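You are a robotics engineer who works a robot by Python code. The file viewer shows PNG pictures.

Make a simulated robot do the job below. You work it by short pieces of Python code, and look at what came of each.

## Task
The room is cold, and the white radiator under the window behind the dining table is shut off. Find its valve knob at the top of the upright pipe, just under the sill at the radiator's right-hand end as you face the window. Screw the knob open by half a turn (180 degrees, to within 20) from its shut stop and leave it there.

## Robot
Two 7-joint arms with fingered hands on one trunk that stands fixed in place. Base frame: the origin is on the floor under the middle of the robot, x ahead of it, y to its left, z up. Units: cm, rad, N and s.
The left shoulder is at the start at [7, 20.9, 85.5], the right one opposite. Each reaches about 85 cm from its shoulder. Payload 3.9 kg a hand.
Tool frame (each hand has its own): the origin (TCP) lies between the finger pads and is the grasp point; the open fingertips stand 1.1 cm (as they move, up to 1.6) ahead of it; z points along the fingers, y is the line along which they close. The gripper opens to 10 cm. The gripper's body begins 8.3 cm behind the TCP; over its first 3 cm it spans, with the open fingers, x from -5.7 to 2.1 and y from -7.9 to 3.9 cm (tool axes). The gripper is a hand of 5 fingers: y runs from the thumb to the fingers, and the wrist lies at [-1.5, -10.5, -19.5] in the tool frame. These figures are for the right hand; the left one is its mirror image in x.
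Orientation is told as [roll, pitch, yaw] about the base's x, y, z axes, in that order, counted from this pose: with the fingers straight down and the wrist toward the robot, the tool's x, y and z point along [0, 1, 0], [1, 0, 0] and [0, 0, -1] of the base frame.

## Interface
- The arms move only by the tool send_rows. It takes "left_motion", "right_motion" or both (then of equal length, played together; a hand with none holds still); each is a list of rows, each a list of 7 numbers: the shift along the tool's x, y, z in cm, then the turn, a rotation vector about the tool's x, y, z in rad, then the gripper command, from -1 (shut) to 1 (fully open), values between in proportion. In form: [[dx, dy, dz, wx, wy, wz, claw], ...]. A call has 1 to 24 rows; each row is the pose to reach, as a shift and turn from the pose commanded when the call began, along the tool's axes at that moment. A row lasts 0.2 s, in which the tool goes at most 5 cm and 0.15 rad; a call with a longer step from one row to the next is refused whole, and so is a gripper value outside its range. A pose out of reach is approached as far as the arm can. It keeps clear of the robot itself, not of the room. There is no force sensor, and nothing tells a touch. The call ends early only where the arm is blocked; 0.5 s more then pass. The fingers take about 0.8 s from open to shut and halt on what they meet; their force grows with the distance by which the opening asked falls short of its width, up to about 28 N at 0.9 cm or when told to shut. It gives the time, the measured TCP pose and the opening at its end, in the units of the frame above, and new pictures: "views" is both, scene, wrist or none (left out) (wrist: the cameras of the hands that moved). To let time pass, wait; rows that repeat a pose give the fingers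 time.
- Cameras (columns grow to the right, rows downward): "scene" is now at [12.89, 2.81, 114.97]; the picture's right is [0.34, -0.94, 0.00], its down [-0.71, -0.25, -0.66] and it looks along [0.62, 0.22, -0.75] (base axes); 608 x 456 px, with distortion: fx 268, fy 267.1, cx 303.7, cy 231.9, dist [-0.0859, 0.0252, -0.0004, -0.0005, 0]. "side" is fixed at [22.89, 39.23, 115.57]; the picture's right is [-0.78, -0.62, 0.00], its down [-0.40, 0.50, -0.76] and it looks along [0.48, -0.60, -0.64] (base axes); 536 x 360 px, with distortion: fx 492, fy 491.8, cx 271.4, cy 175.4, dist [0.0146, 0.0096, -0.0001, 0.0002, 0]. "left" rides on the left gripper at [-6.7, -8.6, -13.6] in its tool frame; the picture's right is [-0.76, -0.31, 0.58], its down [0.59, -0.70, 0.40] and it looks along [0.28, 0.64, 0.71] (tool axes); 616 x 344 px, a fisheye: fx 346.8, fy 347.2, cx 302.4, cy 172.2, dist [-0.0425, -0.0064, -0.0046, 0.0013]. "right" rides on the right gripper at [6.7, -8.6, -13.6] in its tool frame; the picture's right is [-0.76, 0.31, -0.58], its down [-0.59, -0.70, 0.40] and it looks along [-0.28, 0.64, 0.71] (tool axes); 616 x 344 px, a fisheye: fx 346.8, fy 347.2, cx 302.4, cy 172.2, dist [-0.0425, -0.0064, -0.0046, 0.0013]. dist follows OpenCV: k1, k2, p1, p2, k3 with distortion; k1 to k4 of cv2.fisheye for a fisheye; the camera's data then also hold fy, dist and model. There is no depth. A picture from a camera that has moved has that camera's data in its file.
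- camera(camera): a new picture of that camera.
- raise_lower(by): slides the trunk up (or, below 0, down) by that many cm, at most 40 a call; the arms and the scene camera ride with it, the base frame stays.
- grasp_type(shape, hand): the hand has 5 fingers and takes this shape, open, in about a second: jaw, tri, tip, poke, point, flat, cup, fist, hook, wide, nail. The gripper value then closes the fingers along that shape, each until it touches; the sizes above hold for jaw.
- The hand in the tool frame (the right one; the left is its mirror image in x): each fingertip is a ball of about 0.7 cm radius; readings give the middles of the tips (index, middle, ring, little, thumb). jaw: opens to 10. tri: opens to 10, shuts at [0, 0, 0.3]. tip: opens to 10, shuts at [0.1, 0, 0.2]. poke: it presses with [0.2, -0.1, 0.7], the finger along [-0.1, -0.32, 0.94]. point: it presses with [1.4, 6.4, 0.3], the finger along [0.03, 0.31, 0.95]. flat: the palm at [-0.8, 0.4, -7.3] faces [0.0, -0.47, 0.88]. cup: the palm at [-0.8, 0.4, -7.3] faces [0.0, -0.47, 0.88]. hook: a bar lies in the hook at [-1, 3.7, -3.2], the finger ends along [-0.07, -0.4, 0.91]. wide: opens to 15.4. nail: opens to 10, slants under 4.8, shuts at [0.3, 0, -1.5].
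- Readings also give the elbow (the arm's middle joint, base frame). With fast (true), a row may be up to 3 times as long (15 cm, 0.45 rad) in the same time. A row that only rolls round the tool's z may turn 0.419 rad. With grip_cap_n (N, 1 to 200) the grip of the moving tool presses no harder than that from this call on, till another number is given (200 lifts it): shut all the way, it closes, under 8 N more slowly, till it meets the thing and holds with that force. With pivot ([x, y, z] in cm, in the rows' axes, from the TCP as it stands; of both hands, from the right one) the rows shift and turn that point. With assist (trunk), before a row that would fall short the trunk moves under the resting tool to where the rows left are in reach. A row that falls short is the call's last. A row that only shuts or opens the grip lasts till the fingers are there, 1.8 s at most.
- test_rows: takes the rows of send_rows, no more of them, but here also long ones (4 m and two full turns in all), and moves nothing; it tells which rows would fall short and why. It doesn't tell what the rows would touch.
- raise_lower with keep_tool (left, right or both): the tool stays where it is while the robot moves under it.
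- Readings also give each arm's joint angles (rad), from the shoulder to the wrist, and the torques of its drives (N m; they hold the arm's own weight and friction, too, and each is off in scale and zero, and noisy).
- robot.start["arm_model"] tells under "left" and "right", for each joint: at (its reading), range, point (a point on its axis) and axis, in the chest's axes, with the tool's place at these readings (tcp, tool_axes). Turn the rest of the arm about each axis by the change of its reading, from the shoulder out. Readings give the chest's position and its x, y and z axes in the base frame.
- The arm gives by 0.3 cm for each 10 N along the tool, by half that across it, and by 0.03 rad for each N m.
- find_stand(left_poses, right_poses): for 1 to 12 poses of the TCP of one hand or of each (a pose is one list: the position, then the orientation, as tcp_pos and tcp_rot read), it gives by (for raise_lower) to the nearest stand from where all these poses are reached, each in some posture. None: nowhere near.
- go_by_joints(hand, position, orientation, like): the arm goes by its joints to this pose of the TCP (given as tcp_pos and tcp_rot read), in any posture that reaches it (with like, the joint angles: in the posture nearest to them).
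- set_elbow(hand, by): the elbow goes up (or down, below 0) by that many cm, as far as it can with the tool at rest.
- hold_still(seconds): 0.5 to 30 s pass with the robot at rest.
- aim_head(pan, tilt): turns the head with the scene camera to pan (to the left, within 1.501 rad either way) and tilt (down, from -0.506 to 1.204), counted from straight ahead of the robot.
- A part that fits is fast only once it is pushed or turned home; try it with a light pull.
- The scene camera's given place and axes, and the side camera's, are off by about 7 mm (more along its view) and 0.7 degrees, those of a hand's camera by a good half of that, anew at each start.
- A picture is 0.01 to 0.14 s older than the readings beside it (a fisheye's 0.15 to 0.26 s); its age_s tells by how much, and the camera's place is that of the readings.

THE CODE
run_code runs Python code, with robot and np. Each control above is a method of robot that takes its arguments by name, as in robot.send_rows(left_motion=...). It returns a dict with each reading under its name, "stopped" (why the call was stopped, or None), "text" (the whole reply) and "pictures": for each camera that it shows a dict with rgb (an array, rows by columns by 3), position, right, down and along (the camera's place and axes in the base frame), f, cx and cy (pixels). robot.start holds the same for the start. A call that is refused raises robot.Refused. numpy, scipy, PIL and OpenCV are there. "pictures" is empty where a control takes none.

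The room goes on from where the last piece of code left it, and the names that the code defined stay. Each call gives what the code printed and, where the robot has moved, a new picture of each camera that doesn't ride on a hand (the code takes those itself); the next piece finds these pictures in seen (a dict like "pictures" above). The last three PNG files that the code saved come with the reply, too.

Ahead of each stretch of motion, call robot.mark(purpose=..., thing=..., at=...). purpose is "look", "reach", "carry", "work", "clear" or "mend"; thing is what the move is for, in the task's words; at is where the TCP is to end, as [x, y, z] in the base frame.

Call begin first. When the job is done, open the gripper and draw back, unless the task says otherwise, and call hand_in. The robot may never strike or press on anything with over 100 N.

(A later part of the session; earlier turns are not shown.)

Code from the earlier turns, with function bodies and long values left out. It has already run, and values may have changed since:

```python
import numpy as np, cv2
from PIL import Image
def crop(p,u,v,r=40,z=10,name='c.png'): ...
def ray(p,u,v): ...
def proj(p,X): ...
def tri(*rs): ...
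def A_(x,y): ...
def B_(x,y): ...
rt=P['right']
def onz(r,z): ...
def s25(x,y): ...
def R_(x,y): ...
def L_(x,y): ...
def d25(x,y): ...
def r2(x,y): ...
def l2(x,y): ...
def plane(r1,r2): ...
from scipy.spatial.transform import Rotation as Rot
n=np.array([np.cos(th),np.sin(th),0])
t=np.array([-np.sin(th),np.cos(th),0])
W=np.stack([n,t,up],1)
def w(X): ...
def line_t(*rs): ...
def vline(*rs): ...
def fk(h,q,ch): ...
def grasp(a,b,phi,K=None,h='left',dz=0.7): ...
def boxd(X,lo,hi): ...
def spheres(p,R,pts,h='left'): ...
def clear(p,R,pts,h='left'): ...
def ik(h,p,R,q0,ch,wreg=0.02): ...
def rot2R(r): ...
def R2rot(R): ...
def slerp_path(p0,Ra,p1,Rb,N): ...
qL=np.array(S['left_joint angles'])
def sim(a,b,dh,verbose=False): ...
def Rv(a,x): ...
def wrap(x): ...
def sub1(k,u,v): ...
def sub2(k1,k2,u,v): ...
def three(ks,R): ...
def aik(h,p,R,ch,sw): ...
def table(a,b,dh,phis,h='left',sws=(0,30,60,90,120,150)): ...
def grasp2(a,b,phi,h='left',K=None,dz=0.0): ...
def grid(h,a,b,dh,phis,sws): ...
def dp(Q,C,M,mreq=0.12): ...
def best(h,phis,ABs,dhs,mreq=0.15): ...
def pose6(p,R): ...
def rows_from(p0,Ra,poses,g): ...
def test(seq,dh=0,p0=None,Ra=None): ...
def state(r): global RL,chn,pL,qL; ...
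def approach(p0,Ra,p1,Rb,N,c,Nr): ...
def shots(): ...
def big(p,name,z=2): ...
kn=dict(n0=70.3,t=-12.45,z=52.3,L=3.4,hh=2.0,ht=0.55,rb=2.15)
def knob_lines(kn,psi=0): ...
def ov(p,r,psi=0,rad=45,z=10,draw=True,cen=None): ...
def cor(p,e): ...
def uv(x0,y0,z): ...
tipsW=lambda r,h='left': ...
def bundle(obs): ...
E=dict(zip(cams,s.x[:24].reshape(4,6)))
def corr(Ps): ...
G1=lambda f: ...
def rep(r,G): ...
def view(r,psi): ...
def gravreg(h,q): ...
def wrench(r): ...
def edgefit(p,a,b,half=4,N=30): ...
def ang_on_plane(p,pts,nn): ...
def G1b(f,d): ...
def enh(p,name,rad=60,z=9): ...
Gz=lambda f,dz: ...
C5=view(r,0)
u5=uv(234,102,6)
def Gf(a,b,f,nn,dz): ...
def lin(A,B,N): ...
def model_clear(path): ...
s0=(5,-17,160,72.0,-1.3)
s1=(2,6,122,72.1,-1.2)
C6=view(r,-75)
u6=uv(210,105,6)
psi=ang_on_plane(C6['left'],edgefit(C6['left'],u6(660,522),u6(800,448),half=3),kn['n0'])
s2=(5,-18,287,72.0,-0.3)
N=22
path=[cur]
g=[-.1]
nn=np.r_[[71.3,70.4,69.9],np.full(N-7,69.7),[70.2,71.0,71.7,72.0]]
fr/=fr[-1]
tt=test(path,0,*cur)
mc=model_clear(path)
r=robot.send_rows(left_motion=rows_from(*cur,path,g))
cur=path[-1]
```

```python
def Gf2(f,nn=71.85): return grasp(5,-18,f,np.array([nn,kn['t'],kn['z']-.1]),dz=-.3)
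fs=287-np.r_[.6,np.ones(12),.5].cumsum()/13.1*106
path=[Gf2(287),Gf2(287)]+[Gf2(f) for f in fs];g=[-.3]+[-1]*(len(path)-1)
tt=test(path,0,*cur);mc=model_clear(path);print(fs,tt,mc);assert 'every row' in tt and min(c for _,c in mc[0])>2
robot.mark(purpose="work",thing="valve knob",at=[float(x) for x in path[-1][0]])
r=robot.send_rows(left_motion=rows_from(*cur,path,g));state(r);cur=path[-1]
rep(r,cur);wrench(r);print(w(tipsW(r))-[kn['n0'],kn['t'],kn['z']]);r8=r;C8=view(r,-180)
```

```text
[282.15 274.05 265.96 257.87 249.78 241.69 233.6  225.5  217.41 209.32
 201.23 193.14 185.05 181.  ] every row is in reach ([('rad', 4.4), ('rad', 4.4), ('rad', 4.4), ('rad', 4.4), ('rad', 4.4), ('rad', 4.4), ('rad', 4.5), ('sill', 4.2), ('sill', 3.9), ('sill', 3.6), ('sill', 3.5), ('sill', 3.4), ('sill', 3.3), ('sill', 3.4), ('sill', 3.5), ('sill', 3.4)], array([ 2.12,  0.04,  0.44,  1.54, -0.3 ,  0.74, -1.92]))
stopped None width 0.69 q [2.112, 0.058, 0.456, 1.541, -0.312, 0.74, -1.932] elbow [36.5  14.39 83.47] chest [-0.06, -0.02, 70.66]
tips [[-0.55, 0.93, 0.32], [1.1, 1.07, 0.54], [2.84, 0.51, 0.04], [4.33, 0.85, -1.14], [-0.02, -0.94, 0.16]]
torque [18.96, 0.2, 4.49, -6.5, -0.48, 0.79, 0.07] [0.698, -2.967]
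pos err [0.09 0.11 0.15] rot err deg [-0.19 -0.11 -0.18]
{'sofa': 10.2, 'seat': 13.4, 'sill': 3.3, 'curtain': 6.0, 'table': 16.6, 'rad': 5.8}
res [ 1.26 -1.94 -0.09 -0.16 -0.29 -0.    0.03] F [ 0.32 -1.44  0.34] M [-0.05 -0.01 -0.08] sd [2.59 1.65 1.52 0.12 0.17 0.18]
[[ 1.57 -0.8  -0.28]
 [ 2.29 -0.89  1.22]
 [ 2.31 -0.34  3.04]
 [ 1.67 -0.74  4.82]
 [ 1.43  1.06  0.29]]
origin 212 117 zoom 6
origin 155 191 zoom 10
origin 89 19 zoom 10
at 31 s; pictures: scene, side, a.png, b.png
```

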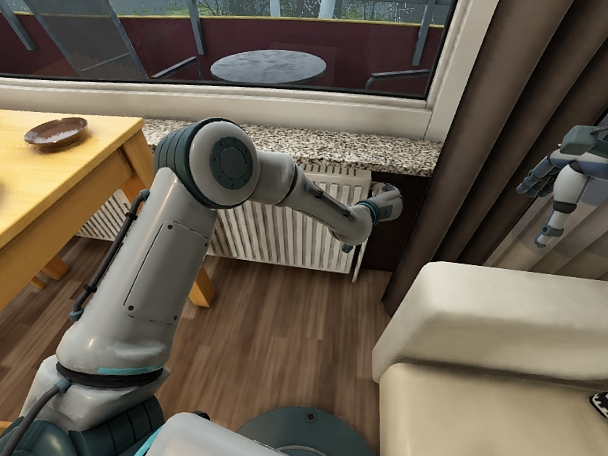

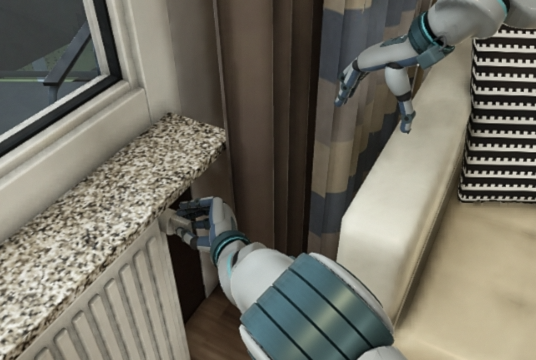

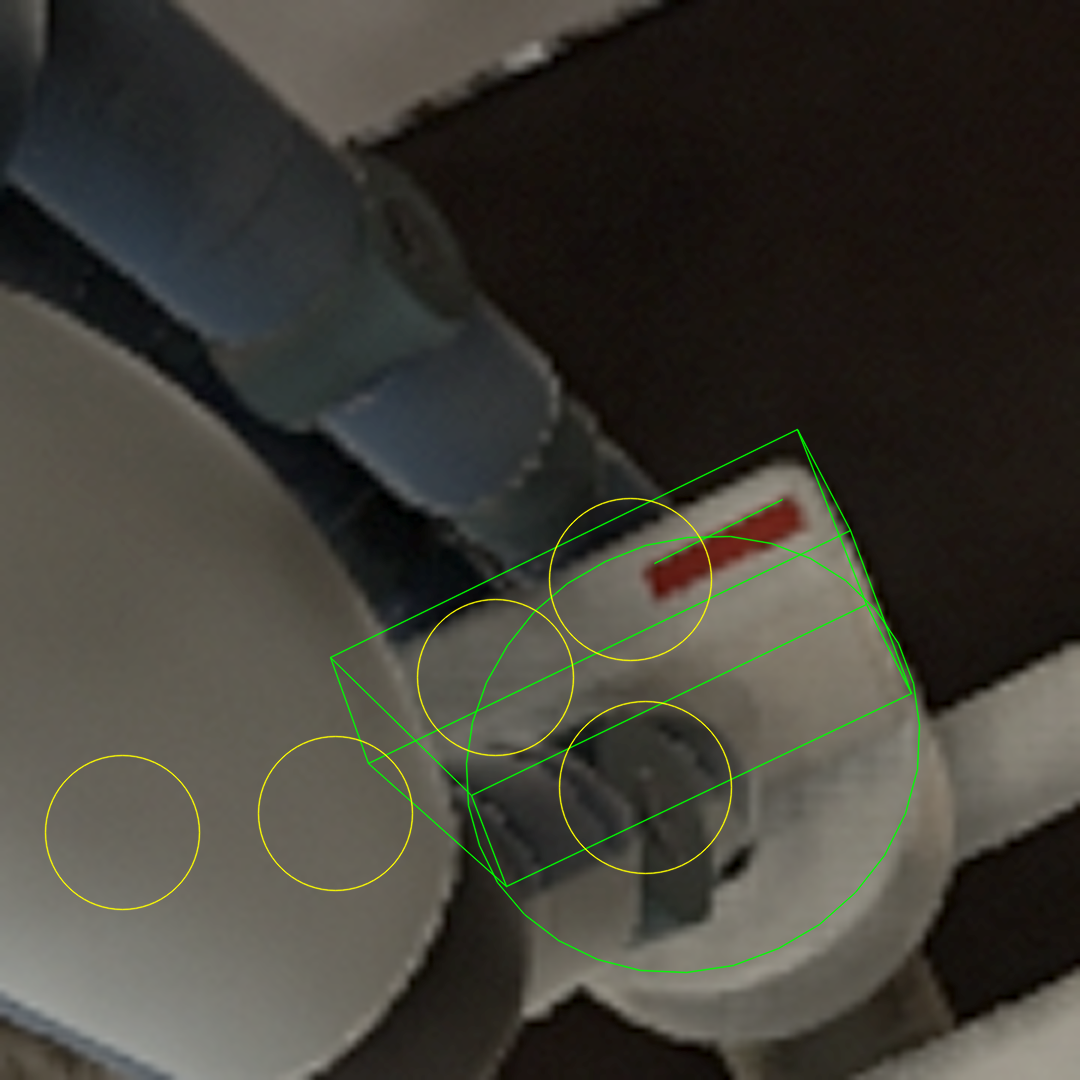

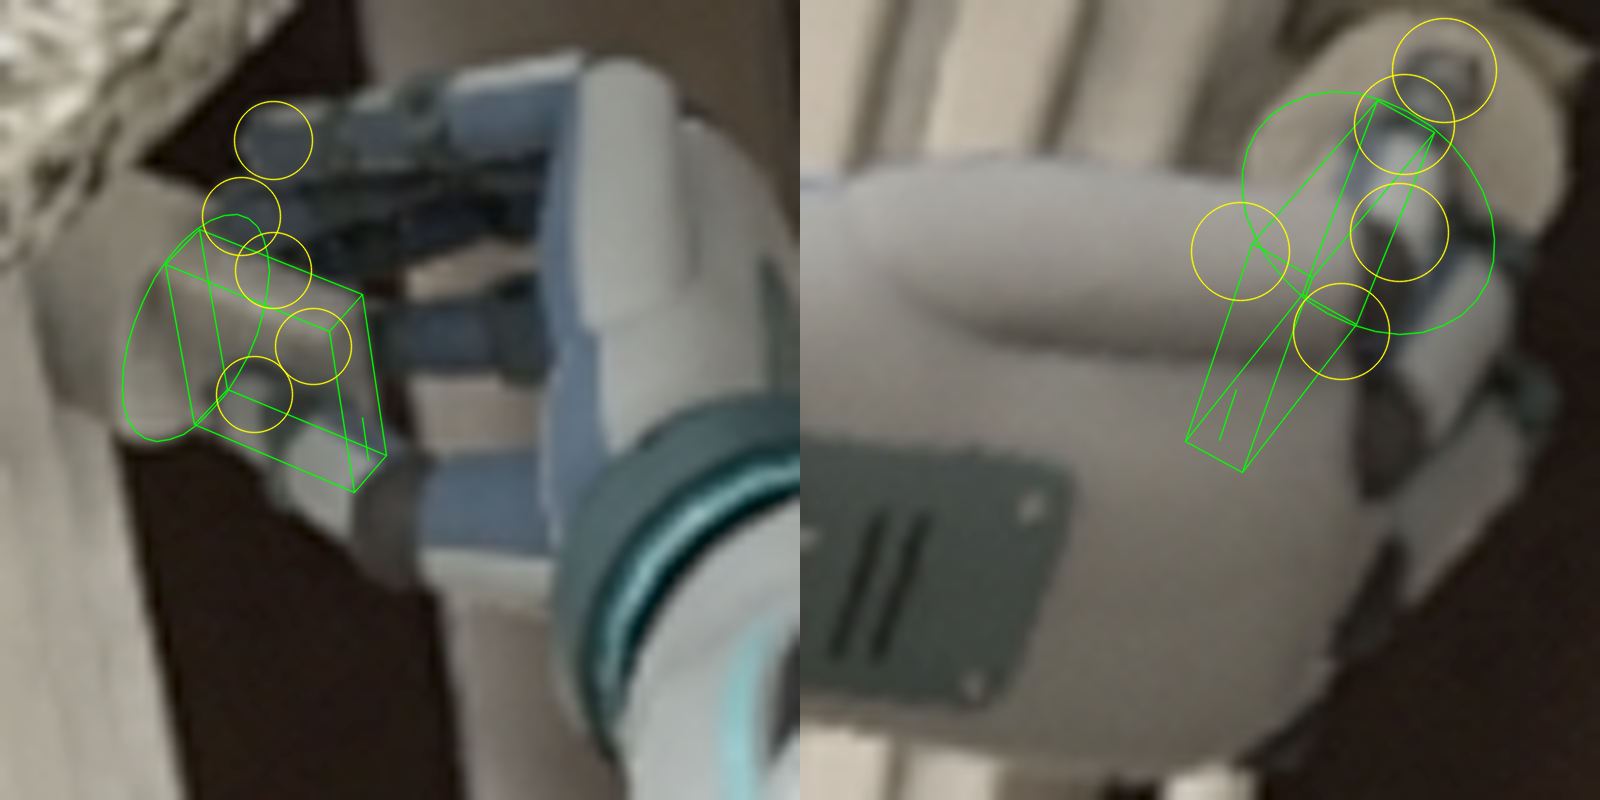

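```python
p0,Ra=cur
offs=[(0,0),(-1.5,0),(-4,.2),(-7,1.2),(-9.5,3.2),(-11,5.5),(-11.5,7)]
path=[(p0+a*n+b*t,Ra) for a,b in offs];g=[0,.2,.45,.7,.9,1,1]
tt=test(path,0,*cur);mc=model_clear(path);print(tt,mc);assert 'every row' in tt and min(c for _,c in mc[0])>2
robot.mark(purpose="clear",thing="valve knob",at=[float(x) for x in path[-1][0]])
r=robot.send_rows(left_motion=rows_from(*cur,path,g));state(r);cur=path[-1]
rep(r,cur);print(w(tipsW(r))-[kn['n0'],kn['t'],kn['z']]);C9=corr(shots())
Image.fromarray(np.hstack([ov(C9['left'],r,-180,rad=50,z=8),ov(C9['left'],r,-180,rad=50,z=8,draw=False)])).save('a.png')
Image.fromarray(np.hstack([ov(C9['side'],r,-180,rad=30,z=13),ov(C9['right'],r,-180,rad=30,z=13)])).save('b.png')
Image.fromarray(np.hstack([ov(cor(rt,E['right']),r,0,rad=30,z=13,draw=False),ov(C9['right'],r,-180,rad=30,z=13,draw=False)])).save('c.png')
for c in('left','right','side'):
    p=C9[c];I=p['rgb'].astype(float);u=proj(p,W@np.array([kn['n0'],kn['t'],kn['z']]))[0]
    yy,xx=np.mgrid[:I.shape[0],:I.shape[1]];red=(I[...,0]-I[...,1])/(I.sum(2)+20);m=(np.hypot(xx-u[0],yy-u[1])<(40 if c=='left' else 14));m&=red>.6*red[m].max()
    o,d=ray(p,xx[m].mean(),yy[m].mean());X=w(o+d*(kn['n0']-o@n)/(d@n))[1:]-[kn['t'],kn['z']]
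    print(c,m.sum(),X,'clockwise from the start',np.degrees(np.arctan2(-X[0],X[1]))%360)
```

```text
every row is in reach ([('sill', 3.4), ('sill', 4.2), ('sill', 5.7), ('curtain', 7.2), ('sofa', 8.0), ('sofa', 9.0), ('sofa', 9.8)], array([ 2.36,  0.15,  0.36,  2.11, -0.45,  1.11, -2.01]))
stopped None width 9.79 q [2.368, 0.162, 0.374, 2.122, -0.442, 1.108, -2.019] elbow [33.34 18.54 89.18] chest [-0.02, 0.07, 70.51]
tips [[-0.52, 5.47, -0.02], [1.12, 5.74, 0.39], [2.82, 5.82, 0.1], [4.29, 5.25, -2.08], [-0.02, -5.67, 0.22]]
torque [14.2, 1.34, 2.97, -5.3, -0.22, 0.61, 0.1] [0.873, -6.283]
pos err [-0.17 -0.1   0.32] rot err deg [-0.19 -0.11 -0.24]
{'sofa': 9.6, 'seat': 12.1, 'sill': 11.8, 'curtain': 13.9, 'table': 15.9, 'rad': 16.1}
[[-10.15   1.44  -0.  ]
 [ -9.24   1.23   1.43]
 [ -8.98   1.16   3.14]
 [-10.64   1.59   5.21]
 [-10.65  12.57   0.47]]
origin 267 149 zoom 8
origin 267 149 zoom 8
origin 165 201 zoom 13
origin 99 29 zoom 13
origin 98 29 zoom 13
origin 99 29 zoom 13
left 27 [ 0.36 -1.2 ] clockwise from the start 196.54854013307857
right 12 [ 0.   -1.64] clockwise from the start 180.10699115927434
side 65 [ 0.5 -1.4] clockwise from the start 199.64475401491617
at 33 s; pictures: scene, side, a.png, b.png, c.png
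```

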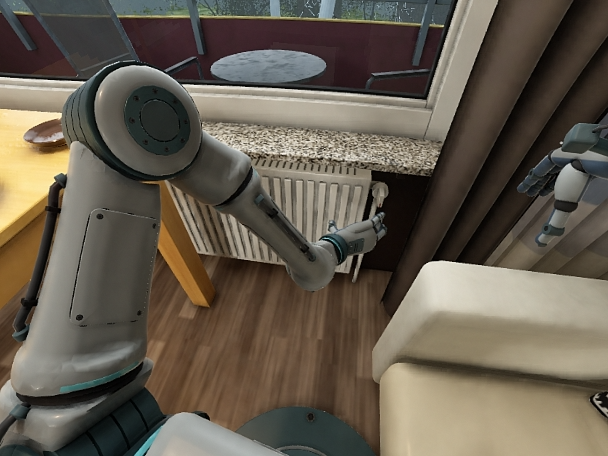

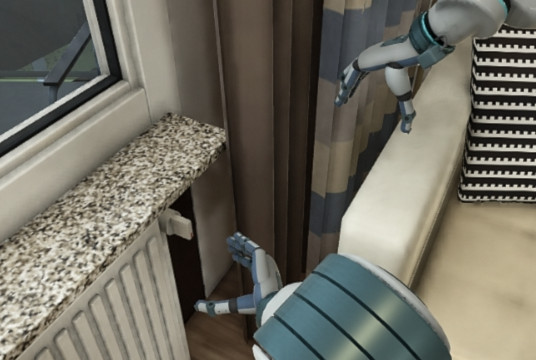

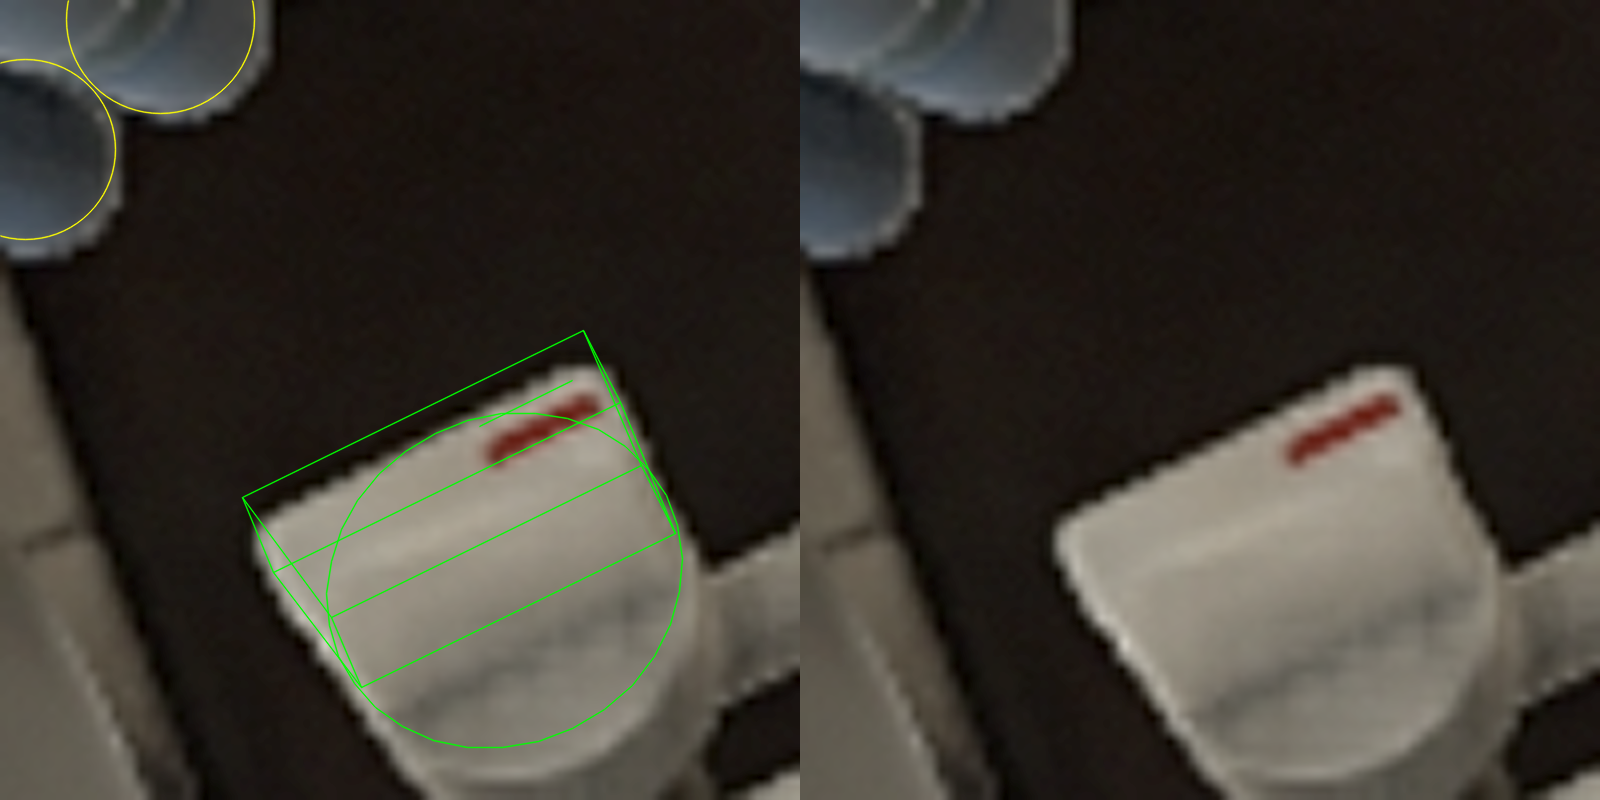

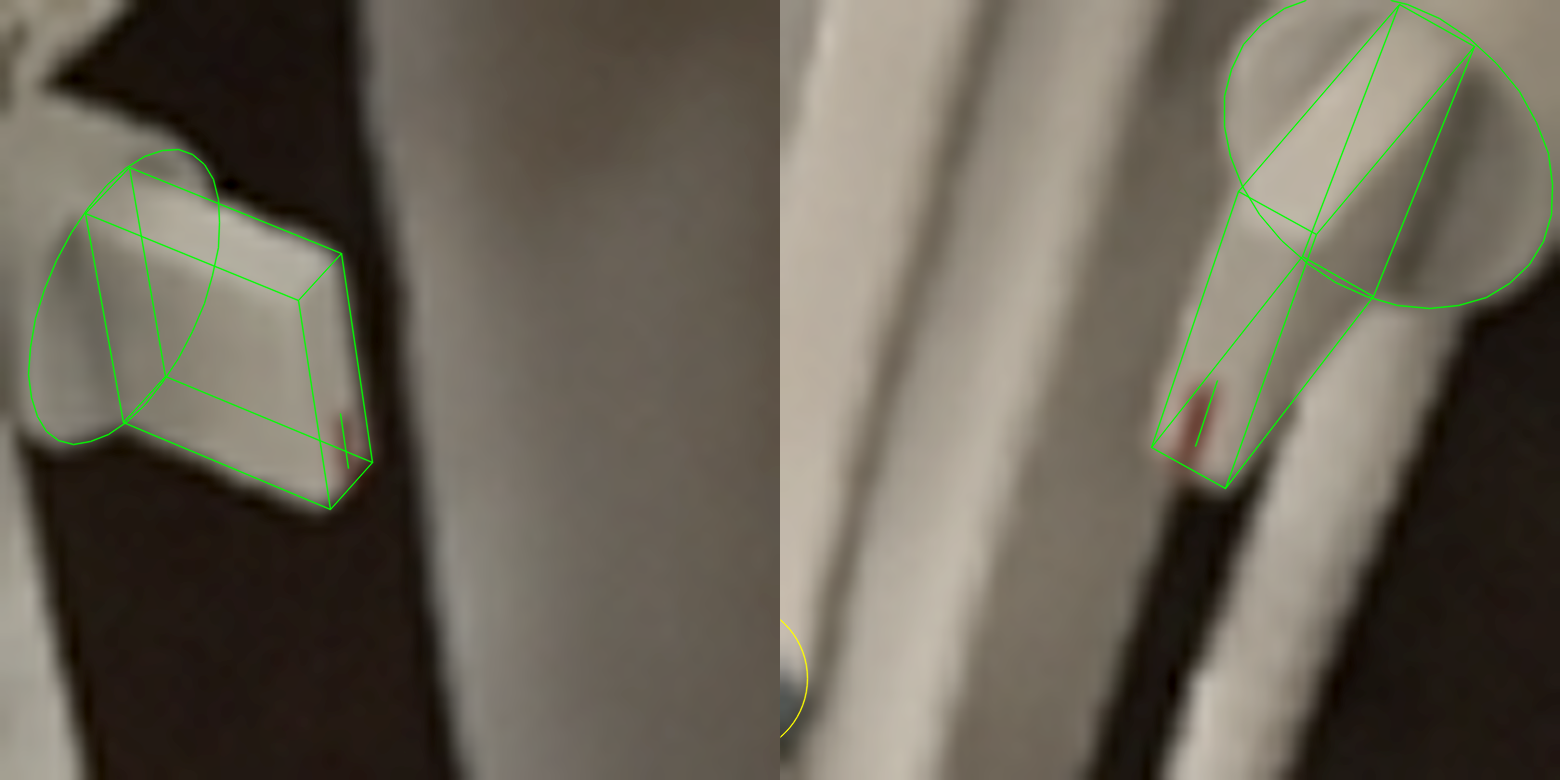

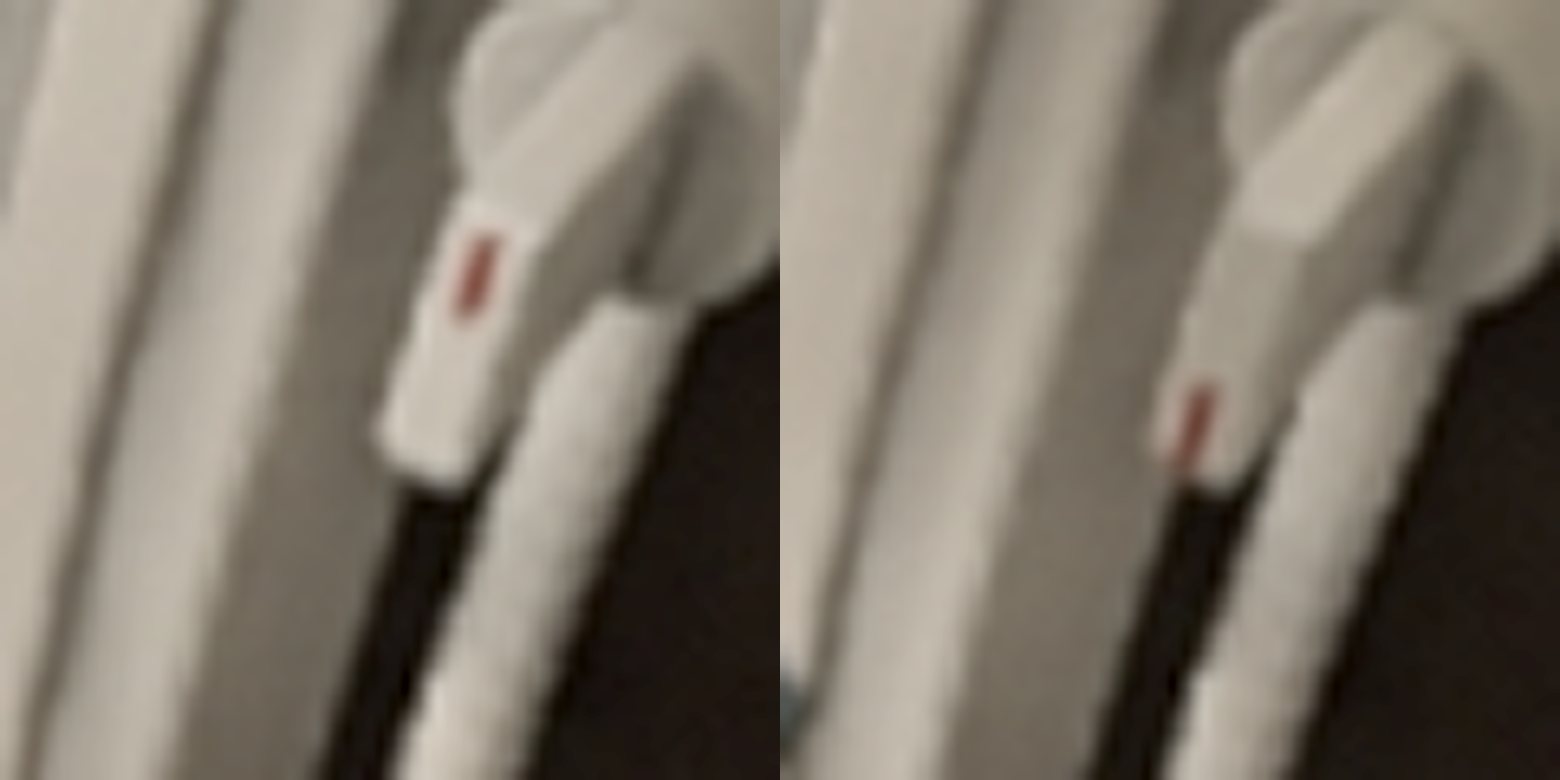

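```python
u9=uv(267,149,8);p=C9['left']
print('wing',ang_on_plane(p,edgefit(p,u9(285,512),u9(550,377),half=3),kn['n0']))
for dt in(-.8,.8):
    a,b=proj(p,np.array([W@np.array([78,-12.5+dt,z]) for z in(46,34)]));print('pipe',ang_on_plane(p,edgefit(p,a,b,half=5),78))
```

```text
wing (-0.17, array([-0.14,  0.09]), 0.011)
pipe (-0.5, array([ -0.51, -11.76]), 0.013)
pipe (-0.43, array([  1.22, -11.75]), 0.015)
at 33 s; pictures: none, as the robot has not moved
```

Request:
hand_in()

```text
Handed in.
```

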